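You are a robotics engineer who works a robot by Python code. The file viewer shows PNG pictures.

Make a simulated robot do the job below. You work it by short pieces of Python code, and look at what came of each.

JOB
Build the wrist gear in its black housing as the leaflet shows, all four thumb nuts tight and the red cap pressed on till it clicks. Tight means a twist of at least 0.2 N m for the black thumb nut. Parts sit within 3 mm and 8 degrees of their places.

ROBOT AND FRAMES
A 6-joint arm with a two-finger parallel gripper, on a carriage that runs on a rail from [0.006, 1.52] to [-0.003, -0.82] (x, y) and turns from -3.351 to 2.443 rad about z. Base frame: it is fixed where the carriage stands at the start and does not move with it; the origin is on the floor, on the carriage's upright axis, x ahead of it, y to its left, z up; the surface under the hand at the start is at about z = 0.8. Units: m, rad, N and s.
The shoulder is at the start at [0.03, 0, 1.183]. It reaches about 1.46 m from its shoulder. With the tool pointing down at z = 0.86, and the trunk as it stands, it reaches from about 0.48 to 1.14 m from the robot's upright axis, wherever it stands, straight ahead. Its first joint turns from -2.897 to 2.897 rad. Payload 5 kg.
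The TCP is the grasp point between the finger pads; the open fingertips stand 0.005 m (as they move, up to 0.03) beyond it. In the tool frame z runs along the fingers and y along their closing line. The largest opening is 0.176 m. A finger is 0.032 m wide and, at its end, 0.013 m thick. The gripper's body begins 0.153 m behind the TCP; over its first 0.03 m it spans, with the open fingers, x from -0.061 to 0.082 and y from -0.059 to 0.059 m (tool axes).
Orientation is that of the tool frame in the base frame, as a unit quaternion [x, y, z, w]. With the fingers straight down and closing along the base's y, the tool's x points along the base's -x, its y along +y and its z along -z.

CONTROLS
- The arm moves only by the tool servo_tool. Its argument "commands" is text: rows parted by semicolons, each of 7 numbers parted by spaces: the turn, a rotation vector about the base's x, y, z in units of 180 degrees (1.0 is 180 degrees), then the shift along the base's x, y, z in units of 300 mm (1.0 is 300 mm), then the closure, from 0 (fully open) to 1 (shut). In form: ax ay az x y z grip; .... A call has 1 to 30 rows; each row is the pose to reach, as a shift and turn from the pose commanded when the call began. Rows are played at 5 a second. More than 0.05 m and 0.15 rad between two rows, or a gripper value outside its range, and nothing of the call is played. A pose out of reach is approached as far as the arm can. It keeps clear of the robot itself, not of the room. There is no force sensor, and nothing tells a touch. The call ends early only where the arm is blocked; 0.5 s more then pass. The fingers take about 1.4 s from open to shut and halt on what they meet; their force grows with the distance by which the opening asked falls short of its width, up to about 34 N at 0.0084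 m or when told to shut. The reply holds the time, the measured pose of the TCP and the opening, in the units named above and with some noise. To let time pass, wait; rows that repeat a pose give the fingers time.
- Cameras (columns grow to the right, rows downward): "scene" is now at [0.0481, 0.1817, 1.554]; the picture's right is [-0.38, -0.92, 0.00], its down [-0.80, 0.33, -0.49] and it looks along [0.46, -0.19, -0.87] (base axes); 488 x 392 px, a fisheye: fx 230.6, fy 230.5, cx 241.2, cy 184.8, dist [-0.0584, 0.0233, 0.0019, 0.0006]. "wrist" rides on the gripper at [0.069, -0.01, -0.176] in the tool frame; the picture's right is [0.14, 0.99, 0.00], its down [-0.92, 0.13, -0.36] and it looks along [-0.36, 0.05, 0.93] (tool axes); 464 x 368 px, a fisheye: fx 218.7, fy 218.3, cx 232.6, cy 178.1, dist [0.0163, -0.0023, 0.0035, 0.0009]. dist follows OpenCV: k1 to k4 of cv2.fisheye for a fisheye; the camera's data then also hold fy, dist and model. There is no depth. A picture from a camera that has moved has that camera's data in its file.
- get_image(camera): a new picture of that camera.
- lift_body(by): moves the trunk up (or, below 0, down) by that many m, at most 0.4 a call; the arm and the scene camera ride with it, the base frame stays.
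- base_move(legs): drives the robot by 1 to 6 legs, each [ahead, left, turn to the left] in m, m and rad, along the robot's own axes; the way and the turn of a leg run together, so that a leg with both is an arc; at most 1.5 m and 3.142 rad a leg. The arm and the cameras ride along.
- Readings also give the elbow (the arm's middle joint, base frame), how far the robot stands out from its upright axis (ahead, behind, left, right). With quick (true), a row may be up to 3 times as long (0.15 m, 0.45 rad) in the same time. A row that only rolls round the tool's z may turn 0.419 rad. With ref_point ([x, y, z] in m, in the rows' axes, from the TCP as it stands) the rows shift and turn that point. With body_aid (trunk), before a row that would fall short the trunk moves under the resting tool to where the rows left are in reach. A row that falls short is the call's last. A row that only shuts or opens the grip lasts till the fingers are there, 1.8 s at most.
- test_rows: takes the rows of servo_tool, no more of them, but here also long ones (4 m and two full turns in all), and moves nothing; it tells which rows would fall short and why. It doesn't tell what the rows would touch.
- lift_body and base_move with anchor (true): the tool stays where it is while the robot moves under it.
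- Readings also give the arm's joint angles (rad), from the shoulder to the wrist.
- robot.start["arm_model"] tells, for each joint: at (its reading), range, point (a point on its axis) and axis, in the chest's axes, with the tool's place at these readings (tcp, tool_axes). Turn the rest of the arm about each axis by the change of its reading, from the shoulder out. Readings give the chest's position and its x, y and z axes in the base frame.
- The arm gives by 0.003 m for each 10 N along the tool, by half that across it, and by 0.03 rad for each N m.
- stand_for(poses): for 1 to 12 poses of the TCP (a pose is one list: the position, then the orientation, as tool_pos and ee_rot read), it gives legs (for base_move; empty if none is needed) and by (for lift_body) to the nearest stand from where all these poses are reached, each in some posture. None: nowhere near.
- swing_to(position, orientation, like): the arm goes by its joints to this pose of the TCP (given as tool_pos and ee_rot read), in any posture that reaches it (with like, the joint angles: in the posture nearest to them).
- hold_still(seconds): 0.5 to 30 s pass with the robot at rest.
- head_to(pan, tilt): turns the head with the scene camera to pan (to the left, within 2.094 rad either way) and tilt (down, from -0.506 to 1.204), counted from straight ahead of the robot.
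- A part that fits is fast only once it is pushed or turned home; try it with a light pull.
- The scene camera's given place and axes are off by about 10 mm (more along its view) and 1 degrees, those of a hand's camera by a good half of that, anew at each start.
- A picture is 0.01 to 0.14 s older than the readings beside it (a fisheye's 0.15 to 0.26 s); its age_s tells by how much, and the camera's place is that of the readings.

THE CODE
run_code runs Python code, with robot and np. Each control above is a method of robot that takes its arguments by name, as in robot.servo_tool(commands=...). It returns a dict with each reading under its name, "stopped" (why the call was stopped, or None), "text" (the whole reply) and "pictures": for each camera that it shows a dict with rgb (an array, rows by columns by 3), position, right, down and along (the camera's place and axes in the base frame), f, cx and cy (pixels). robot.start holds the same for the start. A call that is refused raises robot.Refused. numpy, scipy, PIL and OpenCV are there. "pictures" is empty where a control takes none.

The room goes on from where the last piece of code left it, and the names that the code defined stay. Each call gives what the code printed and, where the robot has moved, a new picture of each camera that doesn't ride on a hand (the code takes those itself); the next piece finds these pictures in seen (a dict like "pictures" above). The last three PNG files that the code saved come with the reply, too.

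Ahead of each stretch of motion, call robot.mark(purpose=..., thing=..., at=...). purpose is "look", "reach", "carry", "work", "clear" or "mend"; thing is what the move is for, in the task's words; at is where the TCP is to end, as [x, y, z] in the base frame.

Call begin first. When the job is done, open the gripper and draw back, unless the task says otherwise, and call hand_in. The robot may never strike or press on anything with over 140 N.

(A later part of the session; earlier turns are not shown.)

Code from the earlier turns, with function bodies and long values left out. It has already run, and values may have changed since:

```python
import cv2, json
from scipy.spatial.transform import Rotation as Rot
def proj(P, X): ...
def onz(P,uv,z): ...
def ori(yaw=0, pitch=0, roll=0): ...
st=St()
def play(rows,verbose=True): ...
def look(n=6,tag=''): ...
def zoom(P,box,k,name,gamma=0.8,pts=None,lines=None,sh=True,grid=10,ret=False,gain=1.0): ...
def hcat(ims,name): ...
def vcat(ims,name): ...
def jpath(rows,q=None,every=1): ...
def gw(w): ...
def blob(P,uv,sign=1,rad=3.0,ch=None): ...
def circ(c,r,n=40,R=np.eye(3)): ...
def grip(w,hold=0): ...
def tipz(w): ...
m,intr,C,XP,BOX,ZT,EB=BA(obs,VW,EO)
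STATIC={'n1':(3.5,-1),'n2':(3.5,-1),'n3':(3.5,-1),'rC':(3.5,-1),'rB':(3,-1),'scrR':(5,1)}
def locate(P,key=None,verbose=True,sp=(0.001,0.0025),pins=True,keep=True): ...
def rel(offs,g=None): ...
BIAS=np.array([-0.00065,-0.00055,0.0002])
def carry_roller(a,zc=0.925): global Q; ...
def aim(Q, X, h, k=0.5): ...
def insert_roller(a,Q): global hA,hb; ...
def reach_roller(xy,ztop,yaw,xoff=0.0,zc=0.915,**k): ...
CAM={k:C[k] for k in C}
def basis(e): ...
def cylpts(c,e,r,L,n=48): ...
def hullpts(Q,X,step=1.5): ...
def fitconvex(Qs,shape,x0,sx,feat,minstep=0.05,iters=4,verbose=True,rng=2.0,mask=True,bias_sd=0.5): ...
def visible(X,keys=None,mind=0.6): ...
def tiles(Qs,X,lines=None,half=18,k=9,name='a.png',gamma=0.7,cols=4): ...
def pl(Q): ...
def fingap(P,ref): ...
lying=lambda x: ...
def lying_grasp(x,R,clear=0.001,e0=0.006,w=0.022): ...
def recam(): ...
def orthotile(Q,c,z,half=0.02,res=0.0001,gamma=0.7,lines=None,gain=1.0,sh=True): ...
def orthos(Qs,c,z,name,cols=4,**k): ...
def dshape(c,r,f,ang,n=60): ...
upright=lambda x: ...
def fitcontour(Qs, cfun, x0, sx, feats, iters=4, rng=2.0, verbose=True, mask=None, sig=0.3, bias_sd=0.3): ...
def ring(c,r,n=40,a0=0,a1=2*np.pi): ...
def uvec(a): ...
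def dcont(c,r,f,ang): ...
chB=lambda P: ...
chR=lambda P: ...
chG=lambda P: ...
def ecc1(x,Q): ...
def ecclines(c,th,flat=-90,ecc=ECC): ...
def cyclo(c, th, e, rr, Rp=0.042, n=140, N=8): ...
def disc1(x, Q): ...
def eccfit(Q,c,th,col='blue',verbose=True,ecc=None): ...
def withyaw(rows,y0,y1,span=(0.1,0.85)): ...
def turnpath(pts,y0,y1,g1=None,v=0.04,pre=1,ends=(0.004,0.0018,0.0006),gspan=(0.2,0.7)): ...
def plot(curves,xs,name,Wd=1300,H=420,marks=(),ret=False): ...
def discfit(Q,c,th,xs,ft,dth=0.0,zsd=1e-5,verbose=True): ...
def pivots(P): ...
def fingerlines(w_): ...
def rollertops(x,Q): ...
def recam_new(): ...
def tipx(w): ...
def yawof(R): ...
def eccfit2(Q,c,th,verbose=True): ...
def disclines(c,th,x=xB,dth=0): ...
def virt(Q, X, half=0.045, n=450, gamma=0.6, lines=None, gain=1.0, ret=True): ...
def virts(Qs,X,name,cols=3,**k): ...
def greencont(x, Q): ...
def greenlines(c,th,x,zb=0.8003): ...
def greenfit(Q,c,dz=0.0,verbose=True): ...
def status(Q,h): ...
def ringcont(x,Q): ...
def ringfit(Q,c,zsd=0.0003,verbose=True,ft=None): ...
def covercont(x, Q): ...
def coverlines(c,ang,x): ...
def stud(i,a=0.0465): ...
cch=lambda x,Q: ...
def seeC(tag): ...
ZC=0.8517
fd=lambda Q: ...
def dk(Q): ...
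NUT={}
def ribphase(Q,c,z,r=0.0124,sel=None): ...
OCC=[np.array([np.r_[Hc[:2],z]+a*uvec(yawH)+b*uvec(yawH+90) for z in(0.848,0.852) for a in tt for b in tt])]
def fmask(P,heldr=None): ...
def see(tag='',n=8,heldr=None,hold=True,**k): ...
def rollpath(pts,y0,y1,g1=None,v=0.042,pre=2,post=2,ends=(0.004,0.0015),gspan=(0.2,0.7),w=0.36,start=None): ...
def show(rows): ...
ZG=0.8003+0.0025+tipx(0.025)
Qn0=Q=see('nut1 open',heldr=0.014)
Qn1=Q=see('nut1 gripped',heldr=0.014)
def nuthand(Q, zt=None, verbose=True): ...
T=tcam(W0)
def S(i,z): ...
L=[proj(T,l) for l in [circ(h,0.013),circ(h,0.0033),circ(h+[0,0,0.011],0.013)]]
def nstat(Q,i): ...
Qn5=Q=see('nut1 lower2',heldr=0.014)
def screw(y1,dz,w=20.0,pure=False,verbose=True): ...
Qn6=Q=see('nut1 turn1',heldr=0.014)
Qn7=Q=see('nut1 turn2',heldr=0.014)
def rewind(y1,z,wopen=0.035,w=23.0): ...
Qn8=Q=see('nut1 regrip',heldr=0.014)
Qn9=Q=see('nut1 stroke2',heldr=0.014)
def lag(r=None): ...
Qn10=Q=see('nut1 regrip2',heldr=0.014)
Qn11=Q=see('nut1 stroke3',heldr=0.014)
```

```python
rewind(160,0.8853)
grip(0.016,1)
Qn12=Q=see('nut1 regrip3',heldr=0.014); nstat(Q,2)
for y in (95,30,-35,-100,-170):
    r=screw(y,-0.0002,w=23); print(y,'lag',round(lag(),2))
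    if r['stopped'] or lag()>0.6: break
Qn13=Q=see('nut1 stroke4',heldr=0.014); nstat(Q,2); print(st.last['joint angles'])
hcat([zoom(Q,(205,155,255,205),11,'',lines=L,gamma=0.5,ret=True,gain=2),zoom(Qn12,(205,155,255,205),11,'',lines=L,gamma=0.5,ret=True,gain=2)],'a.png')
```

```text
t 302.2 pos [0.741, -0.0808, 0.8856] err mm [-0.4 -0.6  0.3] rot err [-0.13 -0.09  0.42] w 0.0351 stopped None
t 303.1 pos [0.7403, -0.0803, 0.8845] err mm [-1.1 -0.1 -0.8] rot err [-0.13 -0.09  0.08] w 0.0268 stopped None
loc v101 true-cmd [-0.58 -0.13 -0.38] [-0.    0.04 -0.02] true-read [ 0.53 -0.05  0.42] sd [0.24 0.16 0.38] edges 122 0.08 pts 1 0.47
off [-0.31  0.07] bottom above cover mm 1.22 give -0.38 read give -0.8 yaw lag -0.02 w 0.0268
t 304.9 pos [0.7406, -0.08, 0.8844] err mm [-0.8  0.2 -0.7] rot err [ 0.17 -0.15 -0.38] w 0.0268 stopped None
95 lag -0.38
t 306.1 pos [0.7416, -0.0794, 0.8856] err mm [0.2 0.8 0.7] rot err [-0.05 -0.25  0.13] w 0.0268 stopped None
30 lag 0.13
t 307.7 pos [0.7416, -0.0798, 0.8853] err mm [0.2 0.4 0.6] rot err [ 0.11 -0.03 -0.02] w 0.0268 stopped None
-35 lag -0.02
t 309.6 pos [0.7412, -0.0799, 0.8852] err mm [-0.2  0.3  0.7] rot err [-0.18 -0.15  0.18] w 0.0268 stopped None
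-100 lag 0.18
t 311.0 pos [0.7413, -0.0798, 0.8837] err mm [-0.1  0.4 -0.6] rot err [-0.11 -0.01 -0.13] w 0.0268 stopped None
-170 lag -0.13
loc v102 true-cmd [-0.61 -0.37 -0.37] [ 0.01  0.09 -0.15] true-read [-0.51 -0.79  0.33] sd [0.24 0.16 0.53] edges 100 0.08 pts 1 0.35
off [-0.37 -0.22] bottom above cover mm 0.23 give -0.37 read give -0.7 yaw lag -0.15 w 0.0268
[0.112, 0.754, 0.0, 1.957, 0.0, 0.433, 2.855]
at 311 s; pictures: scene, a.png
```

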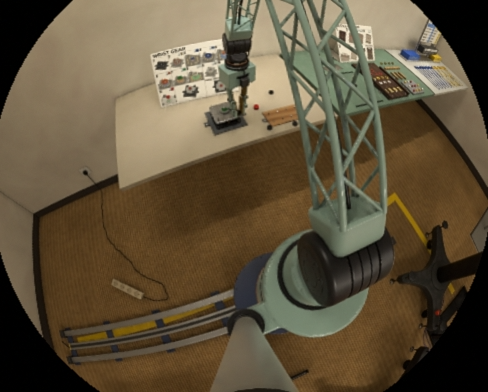

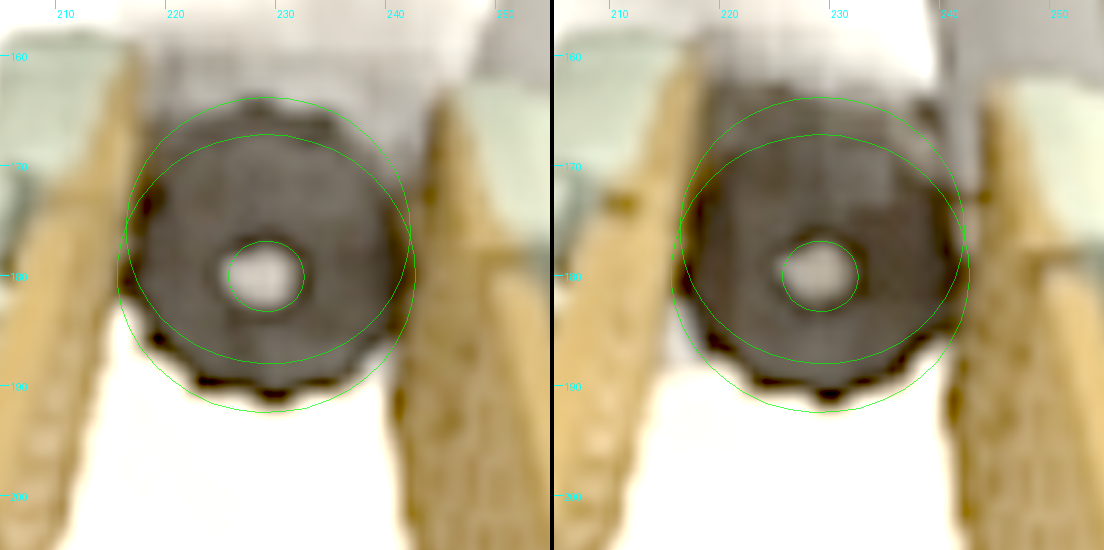

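```python
def nutrim(Q,i,z0=0.868):
    # mean radius of the far rim seen on the plane z0, about the stud's axis -> height of the nut's top
    c=S(i,z0); d=c-Q['position']; a0=np.arctan2(d[1],d[0]); g=np.asarray(Q['rgb'],np.float32).mean(-1); rr=[]
    for a in a0+np.radians(np.arange(-30,30,2.0)):
        n=np.array([np.cos(a),np.sin(a),0]); s=np.arange(0.009,0.017,0.0001); uv=proj(Q,c+s[:,None]*n)
        pr=cv2.remap(g,uv[None,:,0].astype(np.float32),uv[None,:,1].astype(np.float32),cv2.INTER_CUBIC)[0]
        lo,hi=np.median(pr[:10]),np.median(pr[-10:]); k=np.where(pr>(lo+hi)/2)[0]
        if len(k) and hi>lo+30: rr.append(s[k[0]])
    return np.mean(rr),np.hypot(d[0],d[1])/-d[2]
for nm,Q in [('160',Qn5),('160',Qn8),('160',Qn10),('160',Qn12),('-170',Qn7),('-170',Qn9),('-170',Qn11),('-170',Qn13)]:
    r,t=nutrim(Q,2); print(nm,round(r*1e3,2),round(t,3),'top z if R=12.4:',round((0.868+(r-0.0124)/(t+0.0124/0.19))*1e3,2),'tcp',round(Q['tp'][2]*1e3,2))
```

```text
160 14.2 0.381 top z if R=12.4: 872.03 tcp 888.43
160 14.07 0.389 top z if R=12.4: 871.68 tcp 885.72
160 13.52 0.384 top z if R=12.4: 870.5 tcp 886.13
160 13.11 0.386 top z if R=12.4: 869.57 tcp 884.92
-170 13.72 0.387 top z if R=12.4: 870.92 tcp 886.9
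-170 13.56 0.384 top z if R=12.4: 870.58 tcp 884.47
-170 13.27 0.385 top z if R=12.4: 869.93 tcp 885.21
-170 12.88 0.388 top z if R=12.4: 869.06 tcp 883.93
at 311 s; pictures: none, as the robot has not moved
```

```python
rewind(160,0.8853)
grip(0.016,1)
Qn14=Q=see('nut1 regrip4',heldr=0.014); nstat(Q,2)
for y in (95,30,-35,-100,-170):
    r=screw(y,-0.0002,w=23); print(y,'lag',round(lag(),2))
    if r['stopped'] or lag()>0.6: break
Qn15=Q=see('nut1 stroke5',heldr=0.014); nstat(Q,2); print(st.last['joint angles'])
for Q in (Qn14,Qn15):
    r,t=nutrim(Q,2); print(round((0.868+(r-0.0124)/(t+0.0124/0.19))*1e3,2))
hcat([zoom(Q,(205,155,255,205),11,'',lines=L,gamma=0.5,ret=True,gain=2),zoom(Qn14,(205,155,255,205),11,'',lines=L,gamma=0.5,ret=True,gain=2)],'a.png')
```

```text
t 317.3 pos [0.741, -0.0814, 0.8848] err mm [-0.4 -1.2 -0.5] rot err [ 0.09 -0.13  0.19] w 0.0353 stopped None
t 318.5 pos [0.7395, -0.0803, 0.8856] err mm [-1.9 -0.1  0.3] rot err [ 0.21 -0.15  0.19] w 0.0251 stopped None
loc v103 true-cmd [-0.44 -0.34 -0.02] [0.25 0.03 0.07] true-read [ 1.46 -0.26 -0.32] sd [0.24 0.16 0.39] edges 124 0.09 pts 1 0.43
off [-0.17 -0.  ] bottom above cover mm 1.58 give -0.02 read give 0.3 yaw lag 0.07 w 0.0251
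t 320.3 pos [0.7396, -0.0801, 0.8855] err mm [-1.8  0.1  0.4] rot err [ 0.09 -0.24  0.27] w 0.0251 stopped None
95 lag 0.27
t 321.5 pos [0.7399, -0.0802, 0.8853] err mm [-1.5  0.   0.4] rot err [-0.05 -0.25  0.27] w 0.0251 stopped None
30 lag 0.27
t 323.0 pos [0.7394, -0.0801, 0.8854] err mm [-2.   0.1  0.7] rot err [ 0.07 -0.14 -0.02] w 0.0263 stopped None
-35 lag -0.02
t 324.3 pos [0.7413, -0.0788, 0.8855] err mm [-0.1  1.4  1. ] rot err [-0.03 -0.32  0.34] w 0.0259 stopped None
-100 lag 0.34
t 325.7 pos [0.739, -0.0816, 0.8852] err mm [-2.4 -1.4  0.9] rot err [-0.03  0.34 -0.13] w 0.0268 stopped None
-170 lag -0.13
loc v104 true-cmd [-1.42 -0.51  0.47] [-0.1   0.26 -0.17] true-read [ 0.99  0.97 -0.43] sd [0.24 0.15 0.5 ] edges 105 0.05 pts 1 0.29
off [-1.28 -0.42] bottom above cover mm 1.07 give 0.47 read give 0.9 yaw lag -0.17 w 0.0268
[0.112, 0.754, 0.0, 1.955, -0.005, 0.436, 2.864]
868.89
868.97
at 326 s; pictures: scene, a.png
```

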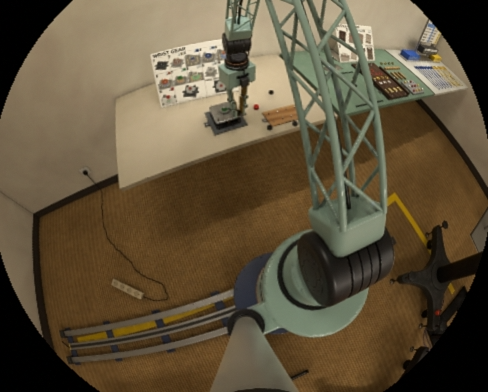

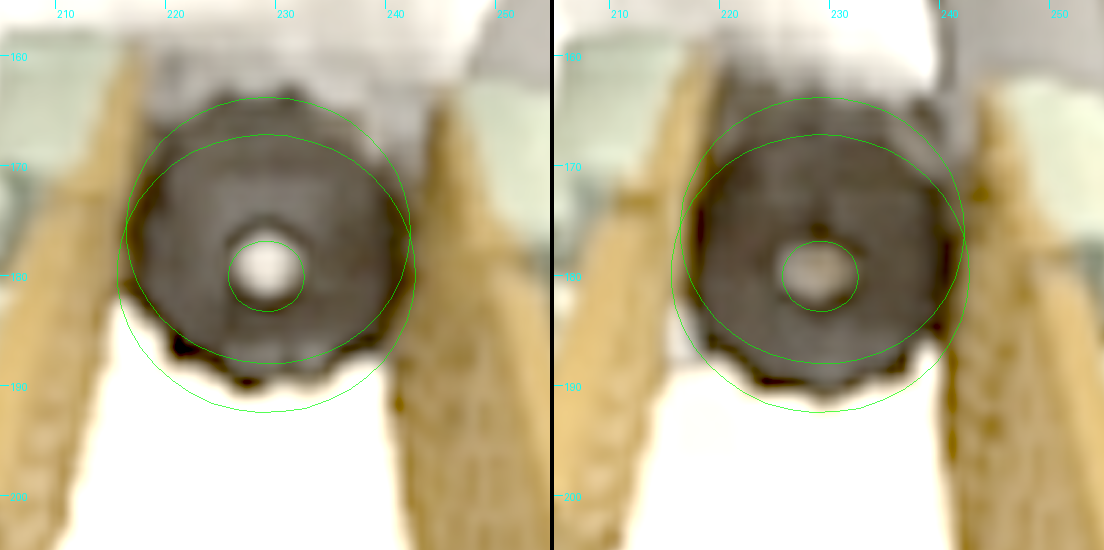

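```python
def ribph(Q,i,zt=0.8675):
    c=S(i,zt); d=c-Q['position']; a0=np.arctan2(d[1],d[0]); g=np.asarray(Q['rgb'],np.float32).mean(-1); rr=[]; aa=[]
    for a in a0+np.radians(np.arange(-45,45,1.5)):
        n=np.array([np.cos(a),np.sin(a),0]); s=np.arange(0.009,0.017,0.00005); uv=proj(Q,c+s[:,None]*n)
        pr=cv2.remap(g,uv[None,:,0].astype(np.float32),uv[None,:,1].astype(np.float32),cv2.INTER_CUBIC)[0]
        lo,hi=np.median(pr[:20]),np.median(pr[-20:]); k=np.where(pr>(lo+hi)/2)[0]
        if len(k) and hi>lo+30: rr.append(s[k[0]]); aa.append(a)
    aa=np.array(aa); rr=np.array(rr); b=aa-a0
    A=np.stack([1+0*b,b,b*b,np.cos(12*aa),np.sin(12*aa)],1); co=np.linalg.lstsq(A,rr,rcond=None)[0]
    return round(float(np.degrees(np.arctan2(co[4],co[3]))/12%30),1),round(float(np.hypot(co[3],co[4])*1e3),2)
print([ribph(q,2) for q in (Qn7,Qn8,Qn9,Qn10,Qn11,Qn12,Qn13,Qn14,Qn15)])
p0=st.p.copy()
r=play([(p0,ori(y),st.g) for y in (-171.25,-172.5,-173.75,-175)]); st.yaw=-175; print('lag',lag(),r['joint angles'])
P=look(4,'nut1 check early'); P['occ']=list(OCC); P['heldr']=0.014; Q=locate(P); nstat(Q,2); print(ribph(Q,2))
Qn16=Q=see('nut1 check',heldr=0.014); nstat(Q,2); print(lag(),ribph(Q,2))
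hcat([zoom(Q,(205,155,255,205),11,'',lines=L,gamma=0.5,ret=True,gain=2),zoom(Qn15,(205,155,255,205),11,'',lines=L,gamma=0.5,ret=True,gain=2)],'a.png')
```

```text
[(24.6, 0.34), (23.2, 0.41), (22.8, 0.44), (21.6, 0.35), (21.6, 0.4), (21.2, 0.41), (20.4, 0.45), (21.6, 0.39), (8.5, 0.44)]
t 327.3 pos [0.7389, -0.0817, 0.8851] err mm [-2.5 -1.5  0.8] rot err [ 0.26 -0.68  0.04] w 0.0265 stopped None
lag 0.04381531184609995 [0.115, 0.75, 0.0, 1.965, 0.016, 0.415, 2.925]
loc v105 true-cmd [-2.77 -0.22  0.72] [-0.14 -0.32  0.89] true-read [-0.27  1.26 -0.08] sd [0.25 0.16 0.5 ] edges 112 0.16 pts 1 0.17
off [-2.31 -0.14] bottom above cover mm 1.32 give 0.72 read give 0.8 yaw lag 0.89 w 0.0265
(7.0, 0.31)
loc v106 true-cmd [-1.54 -0.36  0.93] [ 0.07  0.04 -0.13] true-read [0.77 1.02 0.13] sd [0.24 0.15 0.47] edges 115 0.07 pts 1 0.29
off [-1.28 -0.17] bottom above cover mm 1.53 give 0.93 read give 0.8 yaw lag -0.13 w 0.0261
-0.07067316583155643 (7.5, 0.42)
at 328 s; pictures: scene, a.png
```

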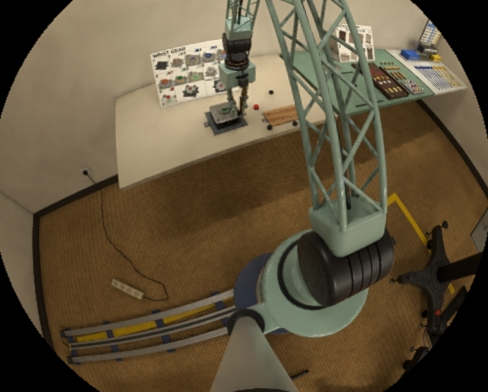

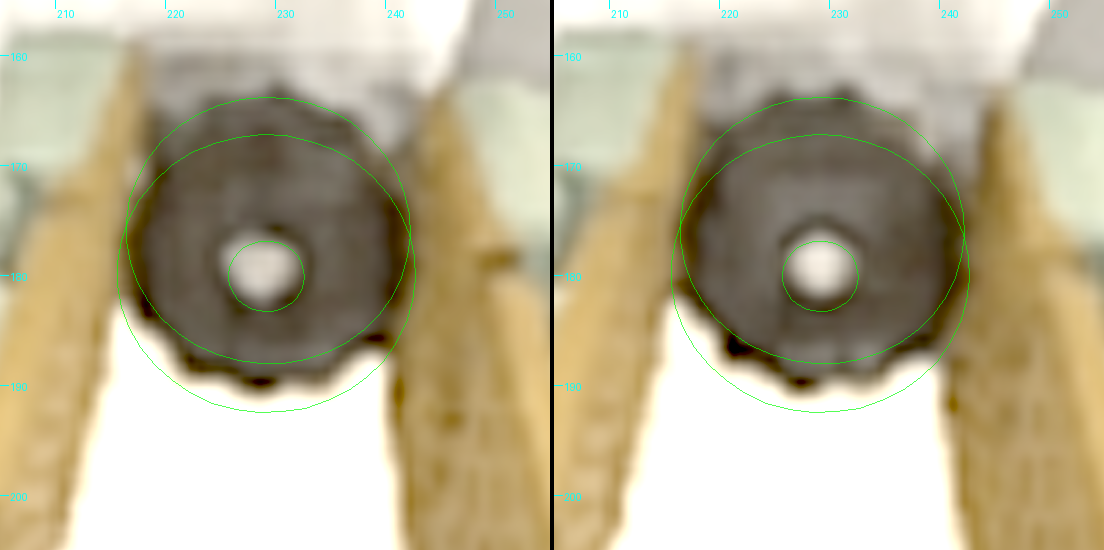

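```python
print(BOX,ZT)
def nutocc(i): return np.vstack([circ(S(i,0.852),0.0145,16),circ(S(i,0.870),0.0145,16)])
OCC.append(nutocc(2))
def fingers(c,yaw,w0,w1,z=0.803):
    u=uvec(yaw+90); v=uvec(yaw); c=np.r_[c[:2],z]
    return [np.array([c+s*a*u+b*v for a,b in((w0/2,-.016),(w1/2+.013,-.016),(w1/2+.013,.016),(w0/2,.016),(w0/2,-.016))]) for s in(-1,1)]
ims=[virt(Qn0,np.r_[NUT['n2'][:2],0.805],half=0.05,n=500,lines=fingers(NUT['n2'],-45.8,0.025,0.038,0.8053)),
     virt(CAM['v40'],np.r_[NUT['n3'][:2],0.805],half=0.05,n=500,lines=fingers(NUT['n3'],0,0.025,0.038,0.8053)),
     virt(Qn7,np.r_[NUT['n3'][:2],0.805],half=0.05,n=500,lines=fingers(NUT['n3'],0,0.025,0.038,0.8053))]
hcat(ims,'a.png')
```

```text
{'board': array([ 0.70692754, -0.30295884, -0.00555955,  0.0503774 ,  0.09525699,
        0.80578662]), 'plate': array([ 0.78792835, -0.03395568, -0.00515593,  0.0798211 ,  0.07983828,
        0.80528778])} 0.8018371465225792
at 328 s; pictures: a.png
```

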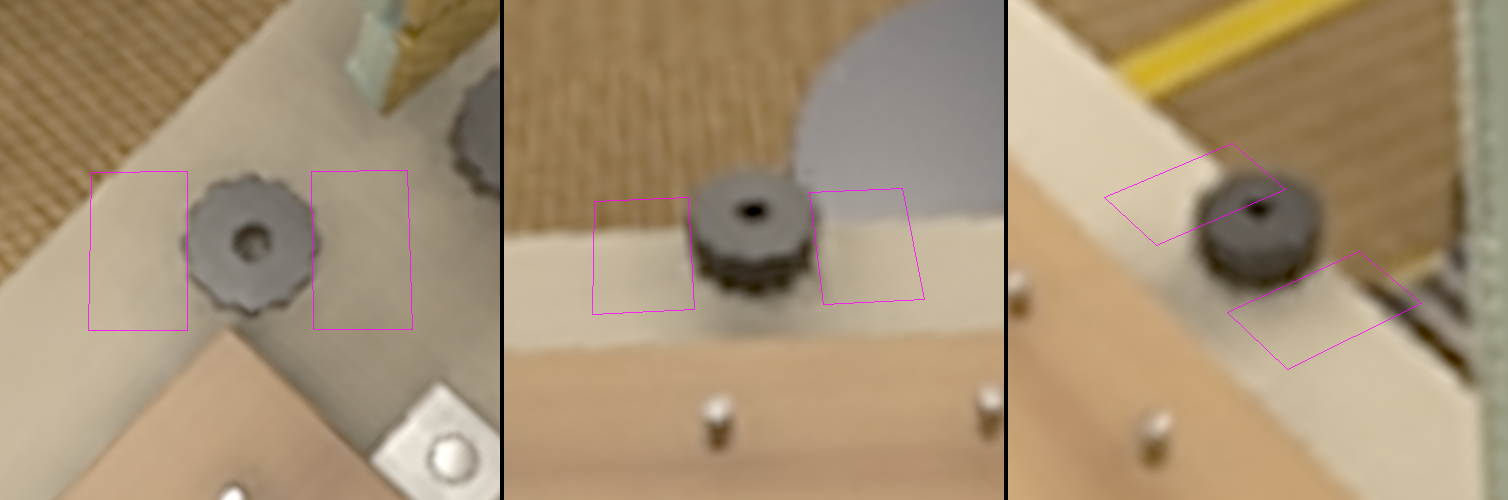

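```python
STATIC.pop('n2')
y1=-45.8; pg=np.r_[NUT['n2'][:2],ZG+0.0003]-BIAS
robot.mark(purpose='clear',thing='black thumb nut',at=list(map(float,st.p+[0,0,0.035])))
play([(st.p.copy(),st.R,gw(0.038))]*2)
rows=rollpath([st.p+[0,0,0.042],np.r_[pg[:2],0.915],pg],st.yaw,y1,gw(0.038),pre=1,post=1,w=0.147)
show(rows)
robot.mark(purpose='reach',thing='black thumb nut',at=list(map(float,pg)))
play(rows); st.yaw=y1
Qm0=Q=see('nut2 open',heldr=0.014)
x=NUT['n2']
print(np.round((np.r_[x[:2],0.8003]-Q['tp'])@Q['tR']*1e3,2))
zoom(Q,(0,0,464,368),2.5,'a.png',lines=[proj(Q,l) for l in [circ(np.r_[x[:2],x[3]],x[4]),circ(np.r_[x[:2],x[3]],0.0033)]],grid=0)
```

```text
t 328.7 pos [0.7392, -0.0816, 0.8851] err mm [-2.2 -1.4  0.8] rot err [ 0.23  0.01 -0.07] w 0.038 stopped None
[ 0.7414 -0.0802  0.8924] -175.0 38.0
[ 0.7414 -0.0802  0.9022] -171.0 38.0
[ 0.741  -0.0807  0.9134] -162.9 38.0
[ 0.7366 -0.0862  0.9232] -154.8 38.0
[ 0.7283 -0.0967  0.9247] -146.7 38.0
[ 0.7193 -0.108   0.9235] -138.7 38.0
[ 0.7098 -0.1198  0.9224] -130.6 38.0
[ 0.7001 -0.132   0.9211] -122.5 38.0
[ 0.6902 -0.1445  0.9199] -114.4 38.0
[ 0.6802 -0.157   0.9187] -106.4 38.0
[ 0.6702 -0.1695  0.9174] -98.3 38.0
[ 0.6606 -0.1815  0.915 ] -90.2 38.0
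[ 0.6533 -0.1907  0.9059] -82.1 38.0
[ 0.651  -0.1936  0.8921] -74.1 38.0
[ 0.6509 -0.1937  0.8785] -66.0 38.0
[ 0.6509 -0.1937  0.8659] -57.9 38.0
[ 0.6509 -0.1937  0.8547] -49.8 38.0
[ 0.6509 -0.1937  0.8449] -45.8 38.0
[ 0.6509 -0.1937  0.8368] -45.8 38.0
[ 0.6509 -0.1937  0.8343] -45.8 38.0
[ 0.6509 -0.1937  0.8328] -45.8 38.0
t 333.4 pos [0.6501, -0.1943, 0.8318] err mm [-0.8 -0.6 -1. ] rot err [ 0.15  0.06 -0.36] w 0.038 stopped None
loc v107 true-cmd [-0.07 -0.7   0.66] [ 0.08  0.02 -0.33] true-read [ 0.76 -0.07  1.52] sd [0.23 0.19 0.39] edges 87 0.05 pts 2 0.09
[ 0.47 -0.33 33.12]
at 334 s; pictures: scene, a.png
```

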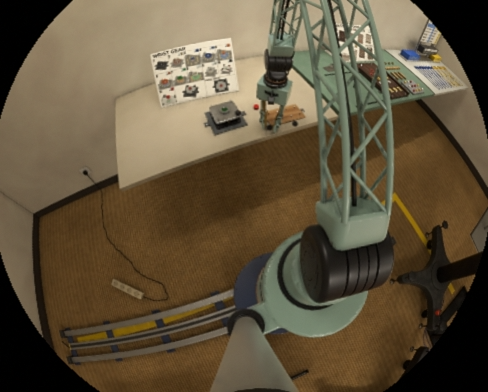

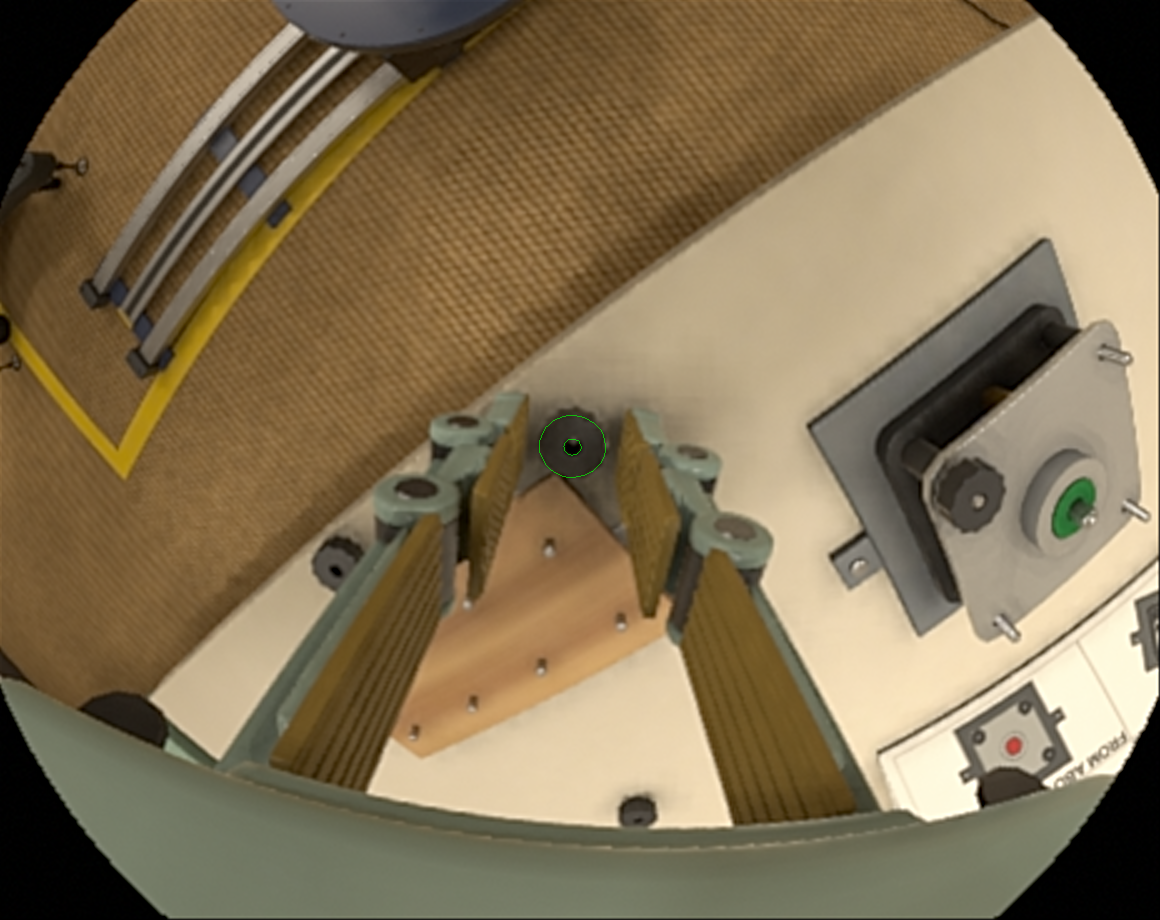

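```python
grip(0.014,1)
Qm1=Q=see('nut2 gripped',heldr=0.014)
zt=(Q['tp'][2]-0.8153); print('zt',zt,Q['meas'][2])
h=nuthand(Q,zt)
L2=[proj(T,l) for l in [circ(h,0.013),circ(h,0.0033)]]
a=zoom(Q,(205,155,255,205),10,'',lines=L2,gamma=0.5,ret=True,gain=1.5)
b=virt(Q,S(2,0.86),half=0.025,n=500,gamma=0.6,lines=[circ(S(2,ZC+0.015),0.013),circ(S(2,0.869),0.0024)])
c=virt(Q,S(2,0.86),half=0.025,n=500,gamma=0.6)
hcat([a,b,c],'a.png')
```

```text
t 334.8 pos [0.6501, -0.1943, 0.8319] err mm [-0.8 -0.6 -0.9] rot err [0.15 0.06 0.26] w 0.0262 stopped None
loc v108 true-cmd [-0.08 -0.71  0.57] [0.09 0.01 0.16] true-read [ 0.75 -0.08  1.53] sd [0.22 0.19 0.39] edges 84 0.05 pts 2 0.07
zt 0.018028298721430636 0.0262
hole uv [229.   179.23] tool mm [ 0.15 -0.28 18.03]
at 335 s; pictures: scene, a.png
```

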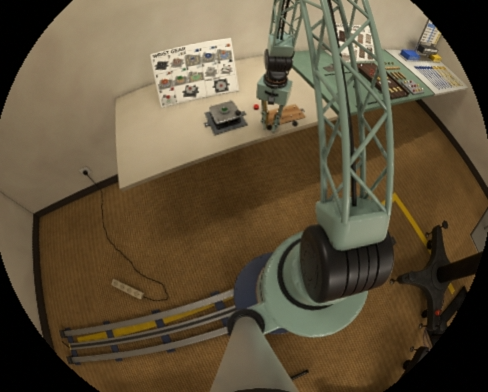

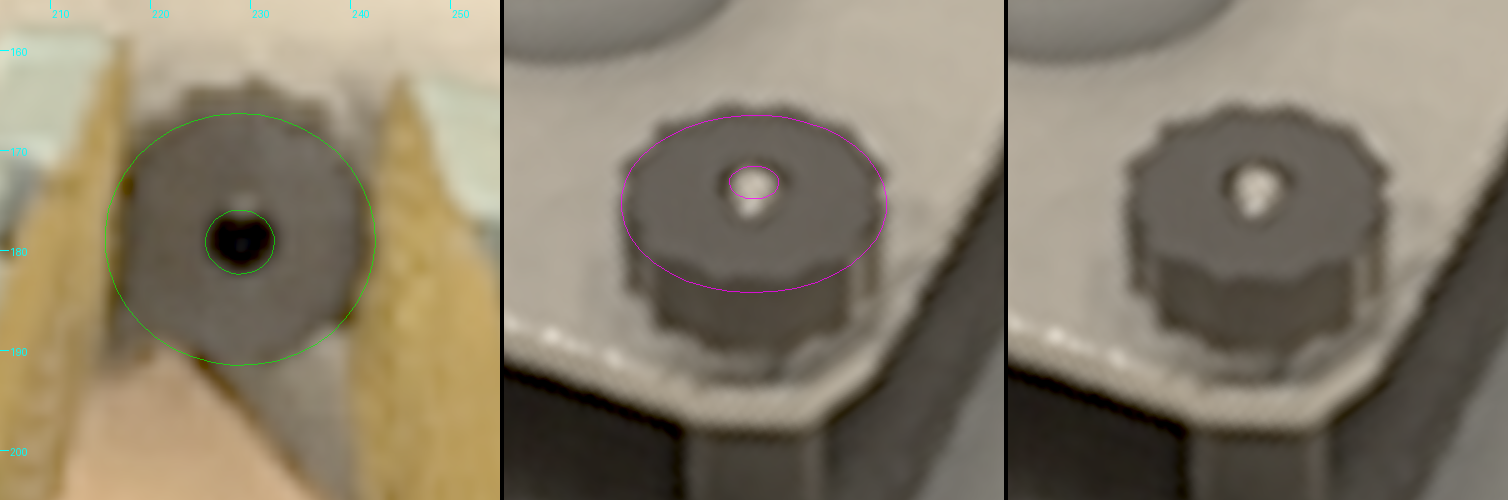

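```python
hN=np.array([0.0004,-0.0002,0.033])
def carrynut(i,y2,zup=0.925):
    ph=S(i,0.8725)-ori(y2)@hN-BIAS*[0.6,0.6,0]
    robot.mark(purpose='carry',thing='black thumb nut',at=list(map(float,S(i,0.889))))
    r0=[(st.p+[0,0,0.003],st.R,st.g),(st.p+[0,0,0.012],st.R,st.g)]
    rows=r0+rollpath([np.r_[st.p[:2],zup],np.r_[ph[:2],zup+0.003],ph],st.yaw,y2,pre=0,post=0,w=0.147,start=r0[1],ends=(0.003,0.001))
    q=jpath(rows,every=100); assert abs(q[6])<2.96
    play(rows); st.yaw=y2
carrynut(0,167)
Qm2=Q=see('nut2 over stud',heldr=0.014); nstat(Q,0); print(st.last['joint angles'])
zoom(Q,(0,0,464,368),2.2,'a.png',lines=[proj(Q,circ(S(i,0.869),0.003)) for i in range(4)],grid=0)
hcat([zoom(Q,(205,155,255,205),10,'',lines=L2,gamma=0.5,ret=True,gain=1.5),zoom(Qm1,(205,155,255,205),10,'',lines=L2,gamma=0.5,ret=True,gain=1.5)],'b.png')
```

```text
0 [0.3  0.78 0.   2.11 0.   0.25 0.5 ]  
30 [-0.01  0.81  0.    1.73  0.    0.61 -2.9 ]  
t 341.6 pos [0.8326, 0.0126, 0.9051] err mm [-2.2 -0.1 -1.4] rot err [ 0.1  -0.13  0.03] w 0.0262 stopped None
t 342.2 pos [0.8338, 0.0121, 0.9053] err mm [-1.  -0.6 -0.2] rot err [ 0.1  -0.13 -0.1 ] w 0.0262 stopped None
loc v109 true-cmd [-0.58 -0.47 -0.11] [ 0.17 -0.05 -0.13] true-read [ 0.52  0.13 -0.11] sd [0.14 0.14 0.2 ] edges 130 0.08 pts 8 0.15
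off [-0.16 -0.05] bottom above cover mm 20.69 give -0.11 read give -0.0 yaw lag -0.13 w 0.0262
[-0.016, 0.806, 0.0, 1.733, 0.002, 0.599, -2.899]
at 343 s; pictures: scene, a.png, b.png
```

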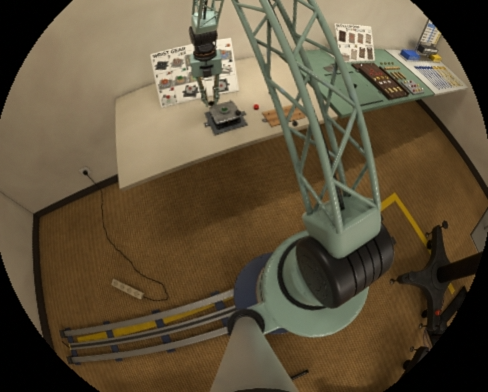

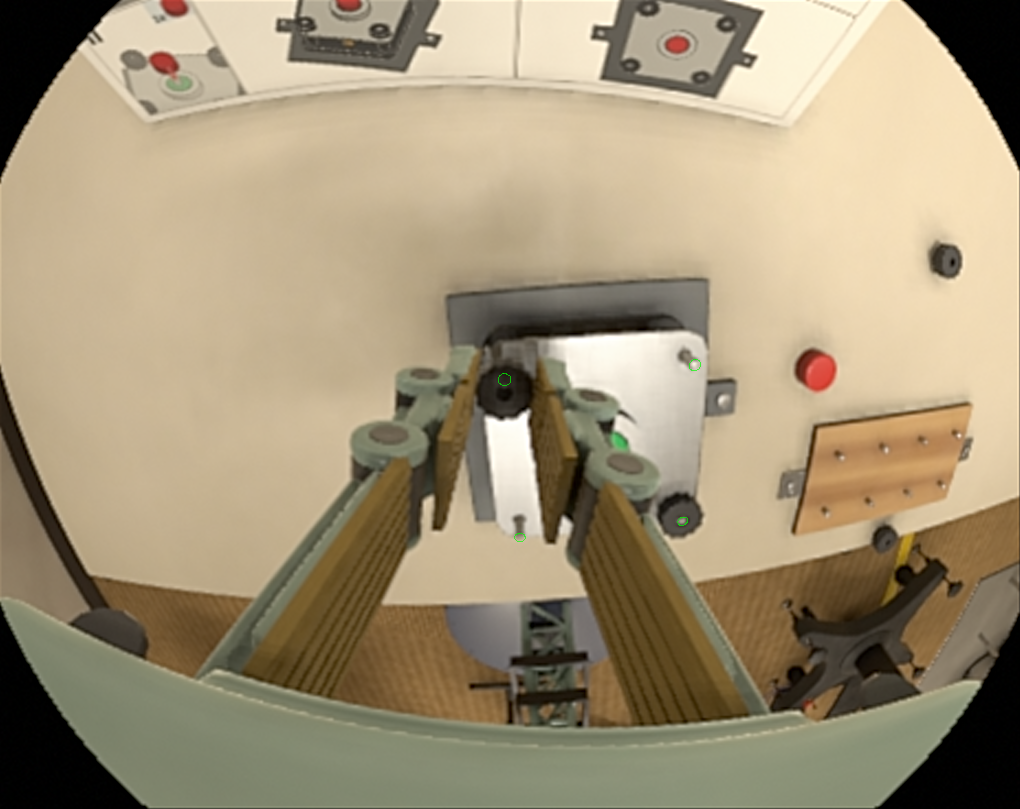

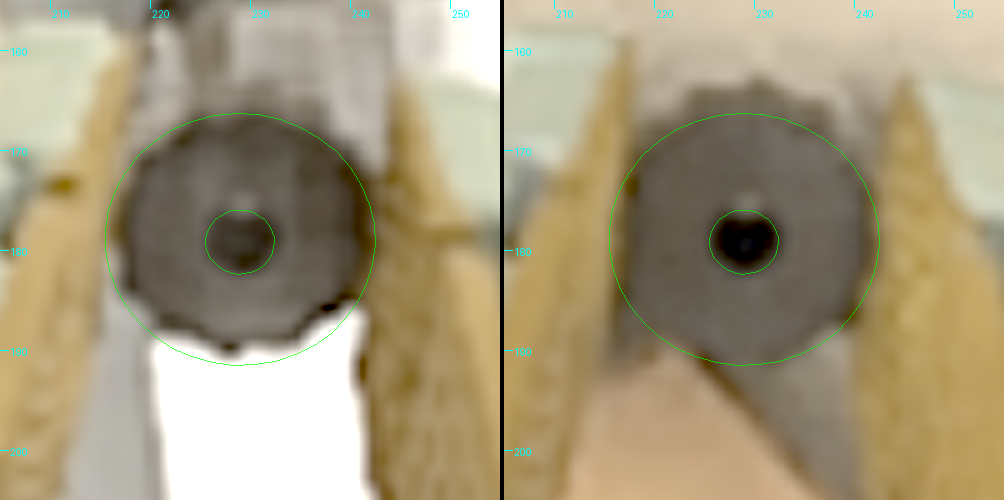

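```python
def seatnut(Q,i):
    d=aim(Q,S(i,0.87),hN,0.6); d[2]=0; print('trim',np.round(d*1e3,2))
    r=rel([d+[0,0,-0.0015],d+[0,0,-0.0035],d+[0,0,-0.006],d+[0,0,-0.009]])
    if r['tool_pos'][2]-st.p[2]>0.0022: print('SNAG'); return False
    z=ZC+0.003+hN[2]-st.p[2]
    rel([[0,0,z*0.45],[0,0,z*0.75],[0,0,z*0.92],[0,0,z]]); return True
def screw(y1,dz,w=23.0,h=None,verbose=True):
    y0=st.yaw; A=abs(y1-y0); n=int(np.ceil(A/w))+1
    wv=np.ones(n); wv[0]=0.5; wv[-1]=0.5; f=np.cumsum(wv)/wv.sum(); h=np.zeros(3) if h is None else h*[1,1,0]; p0=st.p+st.R@h
    rows=[(p0+[0,0,dz*a]-ori(y0+(y1-y0)*a)@h,ori(y0+(y1-y0)*a),st.g) for a in f]
    r=play(rows,verbose); st.yaw=y1; return r
if seatnut(Qm2,0):
    Qm3=Q=see('nut2 on thread',heldr=0.014); nstat(Q,0); print(ribph(Q,0,0.872))
    if abs((Q['tp']+Q['tR']@hN)[2]-ZC-0.0045)<0.0012:
        robot.mark(purpose='work',thing='black thumb nut',at=list(map(float,st.p-[0,0,0.004])))
        try: screw(-163,-0.001,h=hN)
        except robot.Refused as e: print(e); screw(-163,-0.001)
        Qm4=Q=see('nut2 stroke1',heldr=0.014); nstat(Q,0); print(ribph(Q,0,0.871))
        hcat([zoom(Qm3,(205,155,255,205),10,'',lines=L2,gamma=0.5,ret=True,gain=1.5),zoom(Qm4,(205,155,255,205),10,'',lines=L2,gamma=0.5,ret=True,gain=1.5)],'b.png')
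```

```text
trim [0.19 0.08 0.  ]
t 343.8 pos [0.8339, 0.0121, 0.8966] err mm [-1.1 -0.7  0.1] rot err [ 0.1  -0.13 -0.1 ] w 0.0262 stopped None
t 344.7 pos [0.835, 0.0131, 0.8902] err mm [0.  0.3 2.5] rot err [ 0.09 -0.24 -0.1 ] w 0.0262 stopped None
loc v110 true-cmd [-0.86 -0.39  2.72] [ 0.15 -0.14 -0.14] true-read [-0.88 -0.72  0.22] sd [0.13 0.14 0.2 ] edges 130 0.09 pts 5 0.16
off [-0.2  0.1] bottom above cover mm 5.72 give 2.72 read give 2.5 yaw lag -0.14 w 0.0262
(20.6, 0.39)
at 345 s; pictures: scene
```

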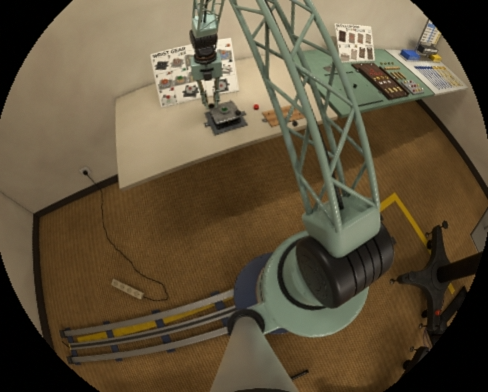

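```python
def ntop(Q,i):
    r,t=nutrim(Q,i); return round((0.868+(r-0.0124)/(t+0.0124/0.19))*1e3,2)
print(ntop(Qm3,0))
robot.mark(purpose='work',thing='black thumb nut',at=list(map(float,st.p-[0,0,0.004])))
try: screw(-163,-0.0003,h=hN)
except robot.Refused as e: print(e); screw(-163,-0.0003)
Qm4=Q=see('nut2 stroke1',heldr=0.014); nstat(Q,0); print(ribph(Q,0,0.871),ntop(Q,0))
hcat([zoom(Qm3,(205,155,255,205),10,'',lines=L2,gamma=0.5,ret=True,gain=1.5),zoom(Qm4,(205,155,255,205),10,'',lines=L2,gamma=0.5,ret=True,gain=1.5)],'b.png')
```

```text
873.05
t 349.6 pos [0.8347, 0.0139, 0.8896] err mm [-0.4  1.3  2.2] rot err [-0.15  0.21 -0.32] w 0.0259 stopped None
loc v111 true-cmd [-0.89 -0.5   1.76] [ 0.15  0.02 -0.22] true-read [-0.3  -1.63 -0.34] sd [0.19 0.16 0.26] edges 66 0.07 pts 11 0.07
off [-0.33 -0.  ] bottom above cover mm 4.47 give 1.76 read give 2.1 yaw lag -0.22 w 0.0259
(21.7, 0.48) 872.66
at 350 s; pictures: scene, b.png
```

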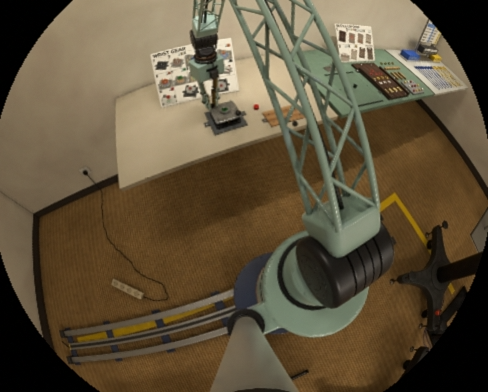

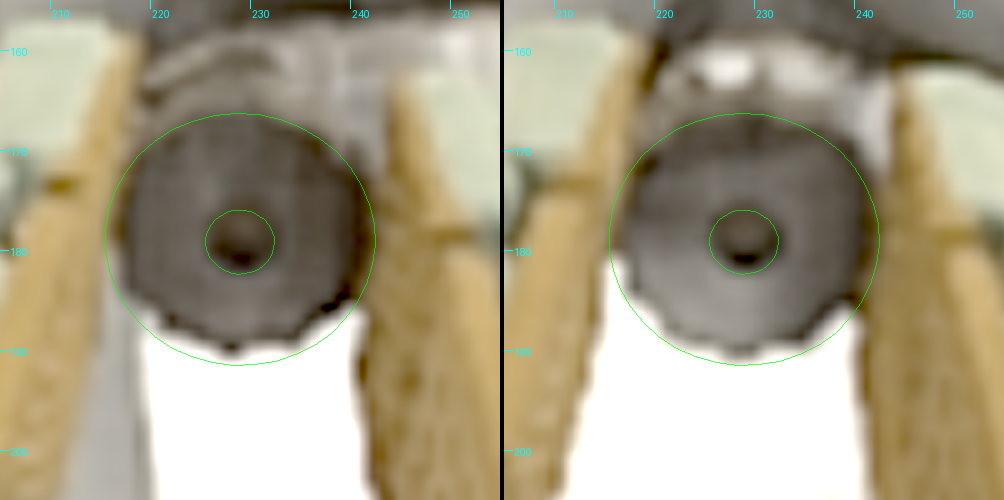

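```python
BS=np.array([-0.0006,-0.0004,0])
def rewind(i,y1,z,wopen=0.035,w=23.0):
    p=S(i,z)-BS; y0=st.yaw
    rows=[(p,st.R,gw(wopen))]*2
    A=abs(y1-y0); n=int(np.ceil(A/w))+1
    wv=np.ones(n); wv[0]=0.5; wv[-1]=0.5; f=np.cumsum(wv)/wv.sum()
    r=play(rows+[(p,ori(y0+(y1-y0)*a),gw(wopen)) for a in f],False); st.yaw=y1; return r
def shut(): 
    r=grip(0.014,0); return r['grip_width']
NV=[]
def chk(i,tag,hold=True):
    Q=see(tag,heldr=0.014,verbose=False,hold=hold); NV.append(Q); e=Q['tp']-st.p
    print(tag,'off',np.round((Q['tp']-S(i,0))[:2]*1e3,2),'tcp',round(Q['tp'][2]*1e3,2),'give',round(e[2]*1e3,2),'lag',round(float(np.degrees(Rot.from_matrix(Q['tR']@st.R.T).as_rotvec()[2])),2),'w',Q['meas'][2],'rib',ribph(Q,i),'top',ntop(Q,i)); return Q
rewind(0,167,0.8868); shut(); screw(-163,-0.0009); chk(0,'nut2 s2')
rewind(0,167,0.8862); shut(); screw(-163,-0.0009); chk(0,'nut2 s3')
hcat([zoom(q,(205,155,255,205),10,'',lines=L2,gamma=0.5,ret=True,gain=1.5) for q in NV[-2:]],'b.png')
```

```text
t 355.8 pos [0.8346, 0.0135, 0.8873] err mm [-0.8  0.6  0.5] rot err [-0.21  0.14 -0.33] w 0.0267 stopped None
t 360.1 pos [0.8349, 0.0127, 0.8866] err mm [-0.5 -0.2  0.7] rot err [-0.11 -0.02 -0.45] w 0.0267 stopped None
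nut2 s2 off [-0.22 -0.16] tcp 886.6 give 0.7 lag -0.32 w 0.0267 rib (21.3, 0.48) top 871.55
t 366.4 pos [0.8348, 0.0128, 0.8862] err mm [-0.6 -0.1  0. ] rot err [-0.11  0.01 -0.21] w 0.026 stopped None
t 370.7 pos [0.8331, 0.0124, 0.885] err mm [-2.3 -0.5 -0.3] rot err [-0.02  0.11 -0.2 ] w 0.026 stopped None
nut2 s3 off [-0.32 -0.15] tcp 885.13 give -0.17 lag -0.15 w 0.026 rib (20.3, 0.47) top 870.56
at 371 s; pictures: scene, b.png
```

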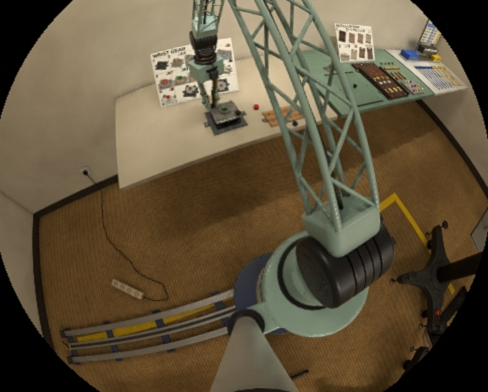

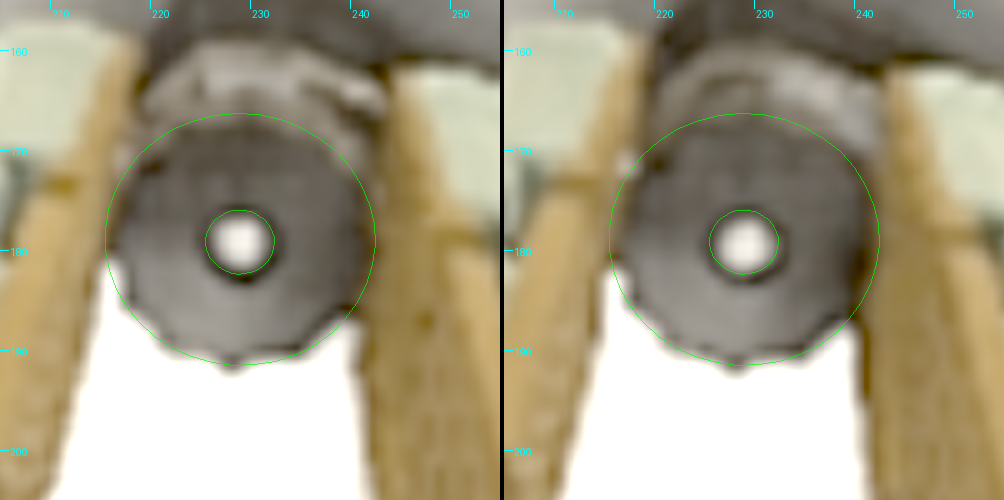

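```python
def protr(Q,i):
    uv=blob(Q,proj(Q,S(i,0.869)),1,3.6); X=onz(Q,uv,0.869); e=X-S(i,0.869); d=S(i,0.869)-Q['position']; u=np.r_[d[:2],0]; u/=np.linalg.norm(u)
    r,t=nutrim(Q,i); return round(e@u*1e3,2),round((0.868+(r-e@u-0.0124)/(t+0.0124/0.19))*1e3,2)
for nm,Q,i in [('n1 .36',Qn6,2),('n1 2',Qn9,2),('n1 3',Qn11,2),('n1 3',Qn12,2),('n1 4',Qn13,2),('n1 4',Qn14,2),('n1 seat',Qn15,2),('n1 seat',Qn16,2),('n2 2',NV[0],0),('n2 3',NV[1],0)]:
    print(nm,protr(Q,i),ntop(Q,i))
ims=[zoom(q,(200,150,262,182),8,'',gamma=0.7,ret=True,grid=5) for q in (Qn1,Qn9,Qn11,Qn14,Qn15,Qm1,Qm4,NV[0],NV[1])]
vcat([hcat(ims[i:i+3],None) for i in (0,3,6)],'a.png'); print([q['meas'][2] for q in (Qn1,Qn9,Qn11,Qn14,Qn15,Qm1,Qm4,NV[0],NV[1])])
```

```text
n1 .36 (np.float64(-0.11), np.float64(873.26)) 873.01
n1 2 (np.float64(-0.3), np.float64(871.26)) 870.58
n1 3 (np.float64(-0.2), np.float64(870.37)) 869.93
n1 3 (np.float64(-0.24), np.float64(870.1)) 869.57
n1 4 (np.float64(0.03), np.float64(868.99)) 869.06
n1 4 (np.float64(-0.18), np.float64(869.29)) 868.89
n1 seat (np.float64(-0.18), np.float64(869.37)) 868.97
n1 seat (np.float64(0.36), np.float64(869.2)) 870.02
n2 2 (np.float64(-0.07), np.float64(871.71)) 871.55
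n2 3 (np.float64(-0.07), np.float64(870.71)) 870.56
[0.0267, 0.0247, 0.0268, 0.0251, 0.0268, 0.0262, 0.0259, 0.0267, 0.026]
at 371 s; pictures: a.png
```

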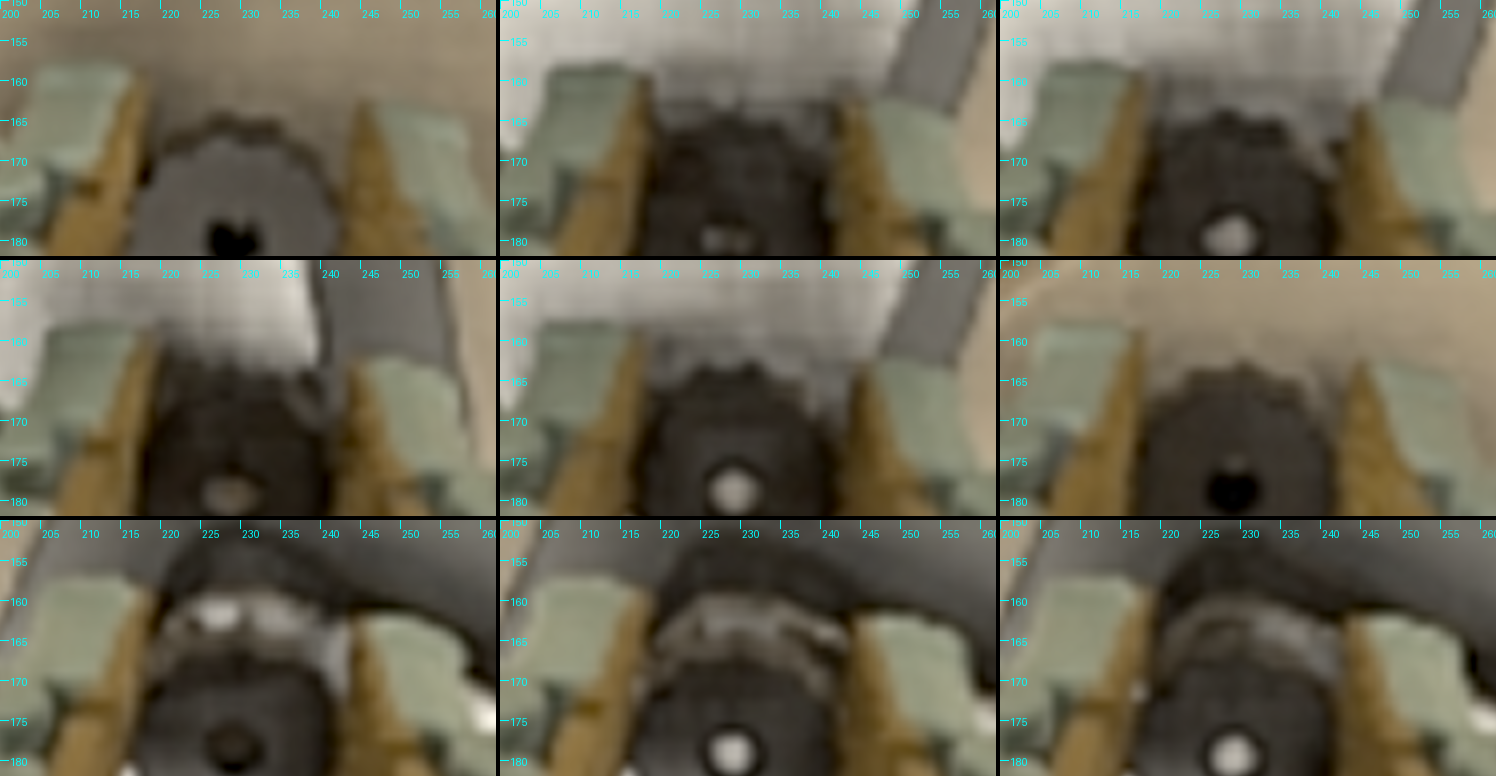

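```python
def inhand(Q,i): return (ribph(Q,i)[0]-yawof(Q['tR']))%30
def dph(a,b): return (a-b+15)%30-15
rewind(0,167,0.8856); shut(); screw(-163,-0.0009); Q=chk(0,'nut2 s4'); ph0=inhand(Q,0); print(ph0,inhand(NV[1],0))
if abs(dph(ph0,inhand(NV[1],0)))<4:
    rewind(0,167,0.8853); shut(); Q=chk(0,'nut2 s5 start'); ph0=inhand(Q,0); w0=Q['meas'][2]
    for y in (122,77,32,-13,-58,-103,-148):
        r=screw(y,-0.0001,w=15); print('lag',round(lag(),2)); Q=chk(0,'y%d'%y); d=dph(inhand(Q,0),ph0); print('slip',round(d,1))
        if abs(d)>4 or abs(Q['meas'][2]-w0)>0.0009 or r['stopped']: break
ims=[zoom(q,(205,155,255,205),7,'',gamma=0.5,ret=True,gain=1.5) for q in NV[2:]]
vcat([hcat(ims[i:i+4],None) for i in range(0,len(ims),4)],'a.png')
```

```text
t 376.9 pos [0.8341, 0.0133, 0.886] err mm [-1.3  0.4  0.4] rot err [0.01 0.11 0.26] w 0.0259 stopped None
t 381.2 pos [0.8339, 0.0128, 0.8855] err mm [-1.5 -0.1  0.8] rot err [-0.13  0.1  -0.09] w 0.0249 stopped None
nut2 s4 off [-0.86 -0.32] tcp 885.11 give 0.41 lag 0.03 w 0.0249 rib (26.2, 0.32) top 869.7
9.165807678557371 3.44813017744292
at 382 s; pictures: scene, a.png
```

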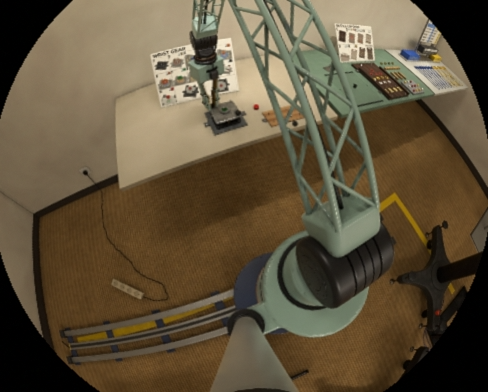

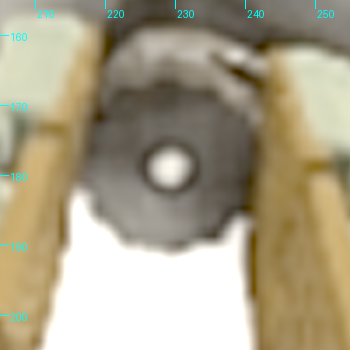

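```python
print(st.last['joint angles'])
p0=st.p.copy()
r=play([(p0,ori(y),st.g) for y in (-165,-167,-168.5)]); st.yaw=-168.5; print('lag',lag(),r['joint angles'])
Q=chk(0,'nut2 s4b'); print(inhand(Q,0),ph0,protr(NV[-2],0),protr(Q,0))
hcat([zoom(q,(205,155,255,205),10,'',gamma=0.5,ret=True,gain=1.5) for q in NV[-3:]],'a.png')
```

```text
[-0.016, 0.831, 0.0, 1.735, 0.0, 0.578, 2.861]
t 382.5 pos [0.8338, 0.0129, 0.8855] err mm [-1.6  0.   0.8] rot err [-0.11 -0.01 -0.02] w 0.0249 stopped None
lag -0.021802996553308956 [-0.016, 0.831, 0.0, 1.735, -0.002, 0.578, 2.962]
nut2 s4b off [-0.92 -0.16] tcp 885.14 give 0.44 lag -0.07 w 0.0249 rib (20.3, 0.34) top 869.57
8.874176255834726 9.165807678557371 (np.float64(-0.16), np.float64(870.07)) (np.float64(-0.18), np.float64(869.97))
at 383 s; pictures: scene, a.png
```

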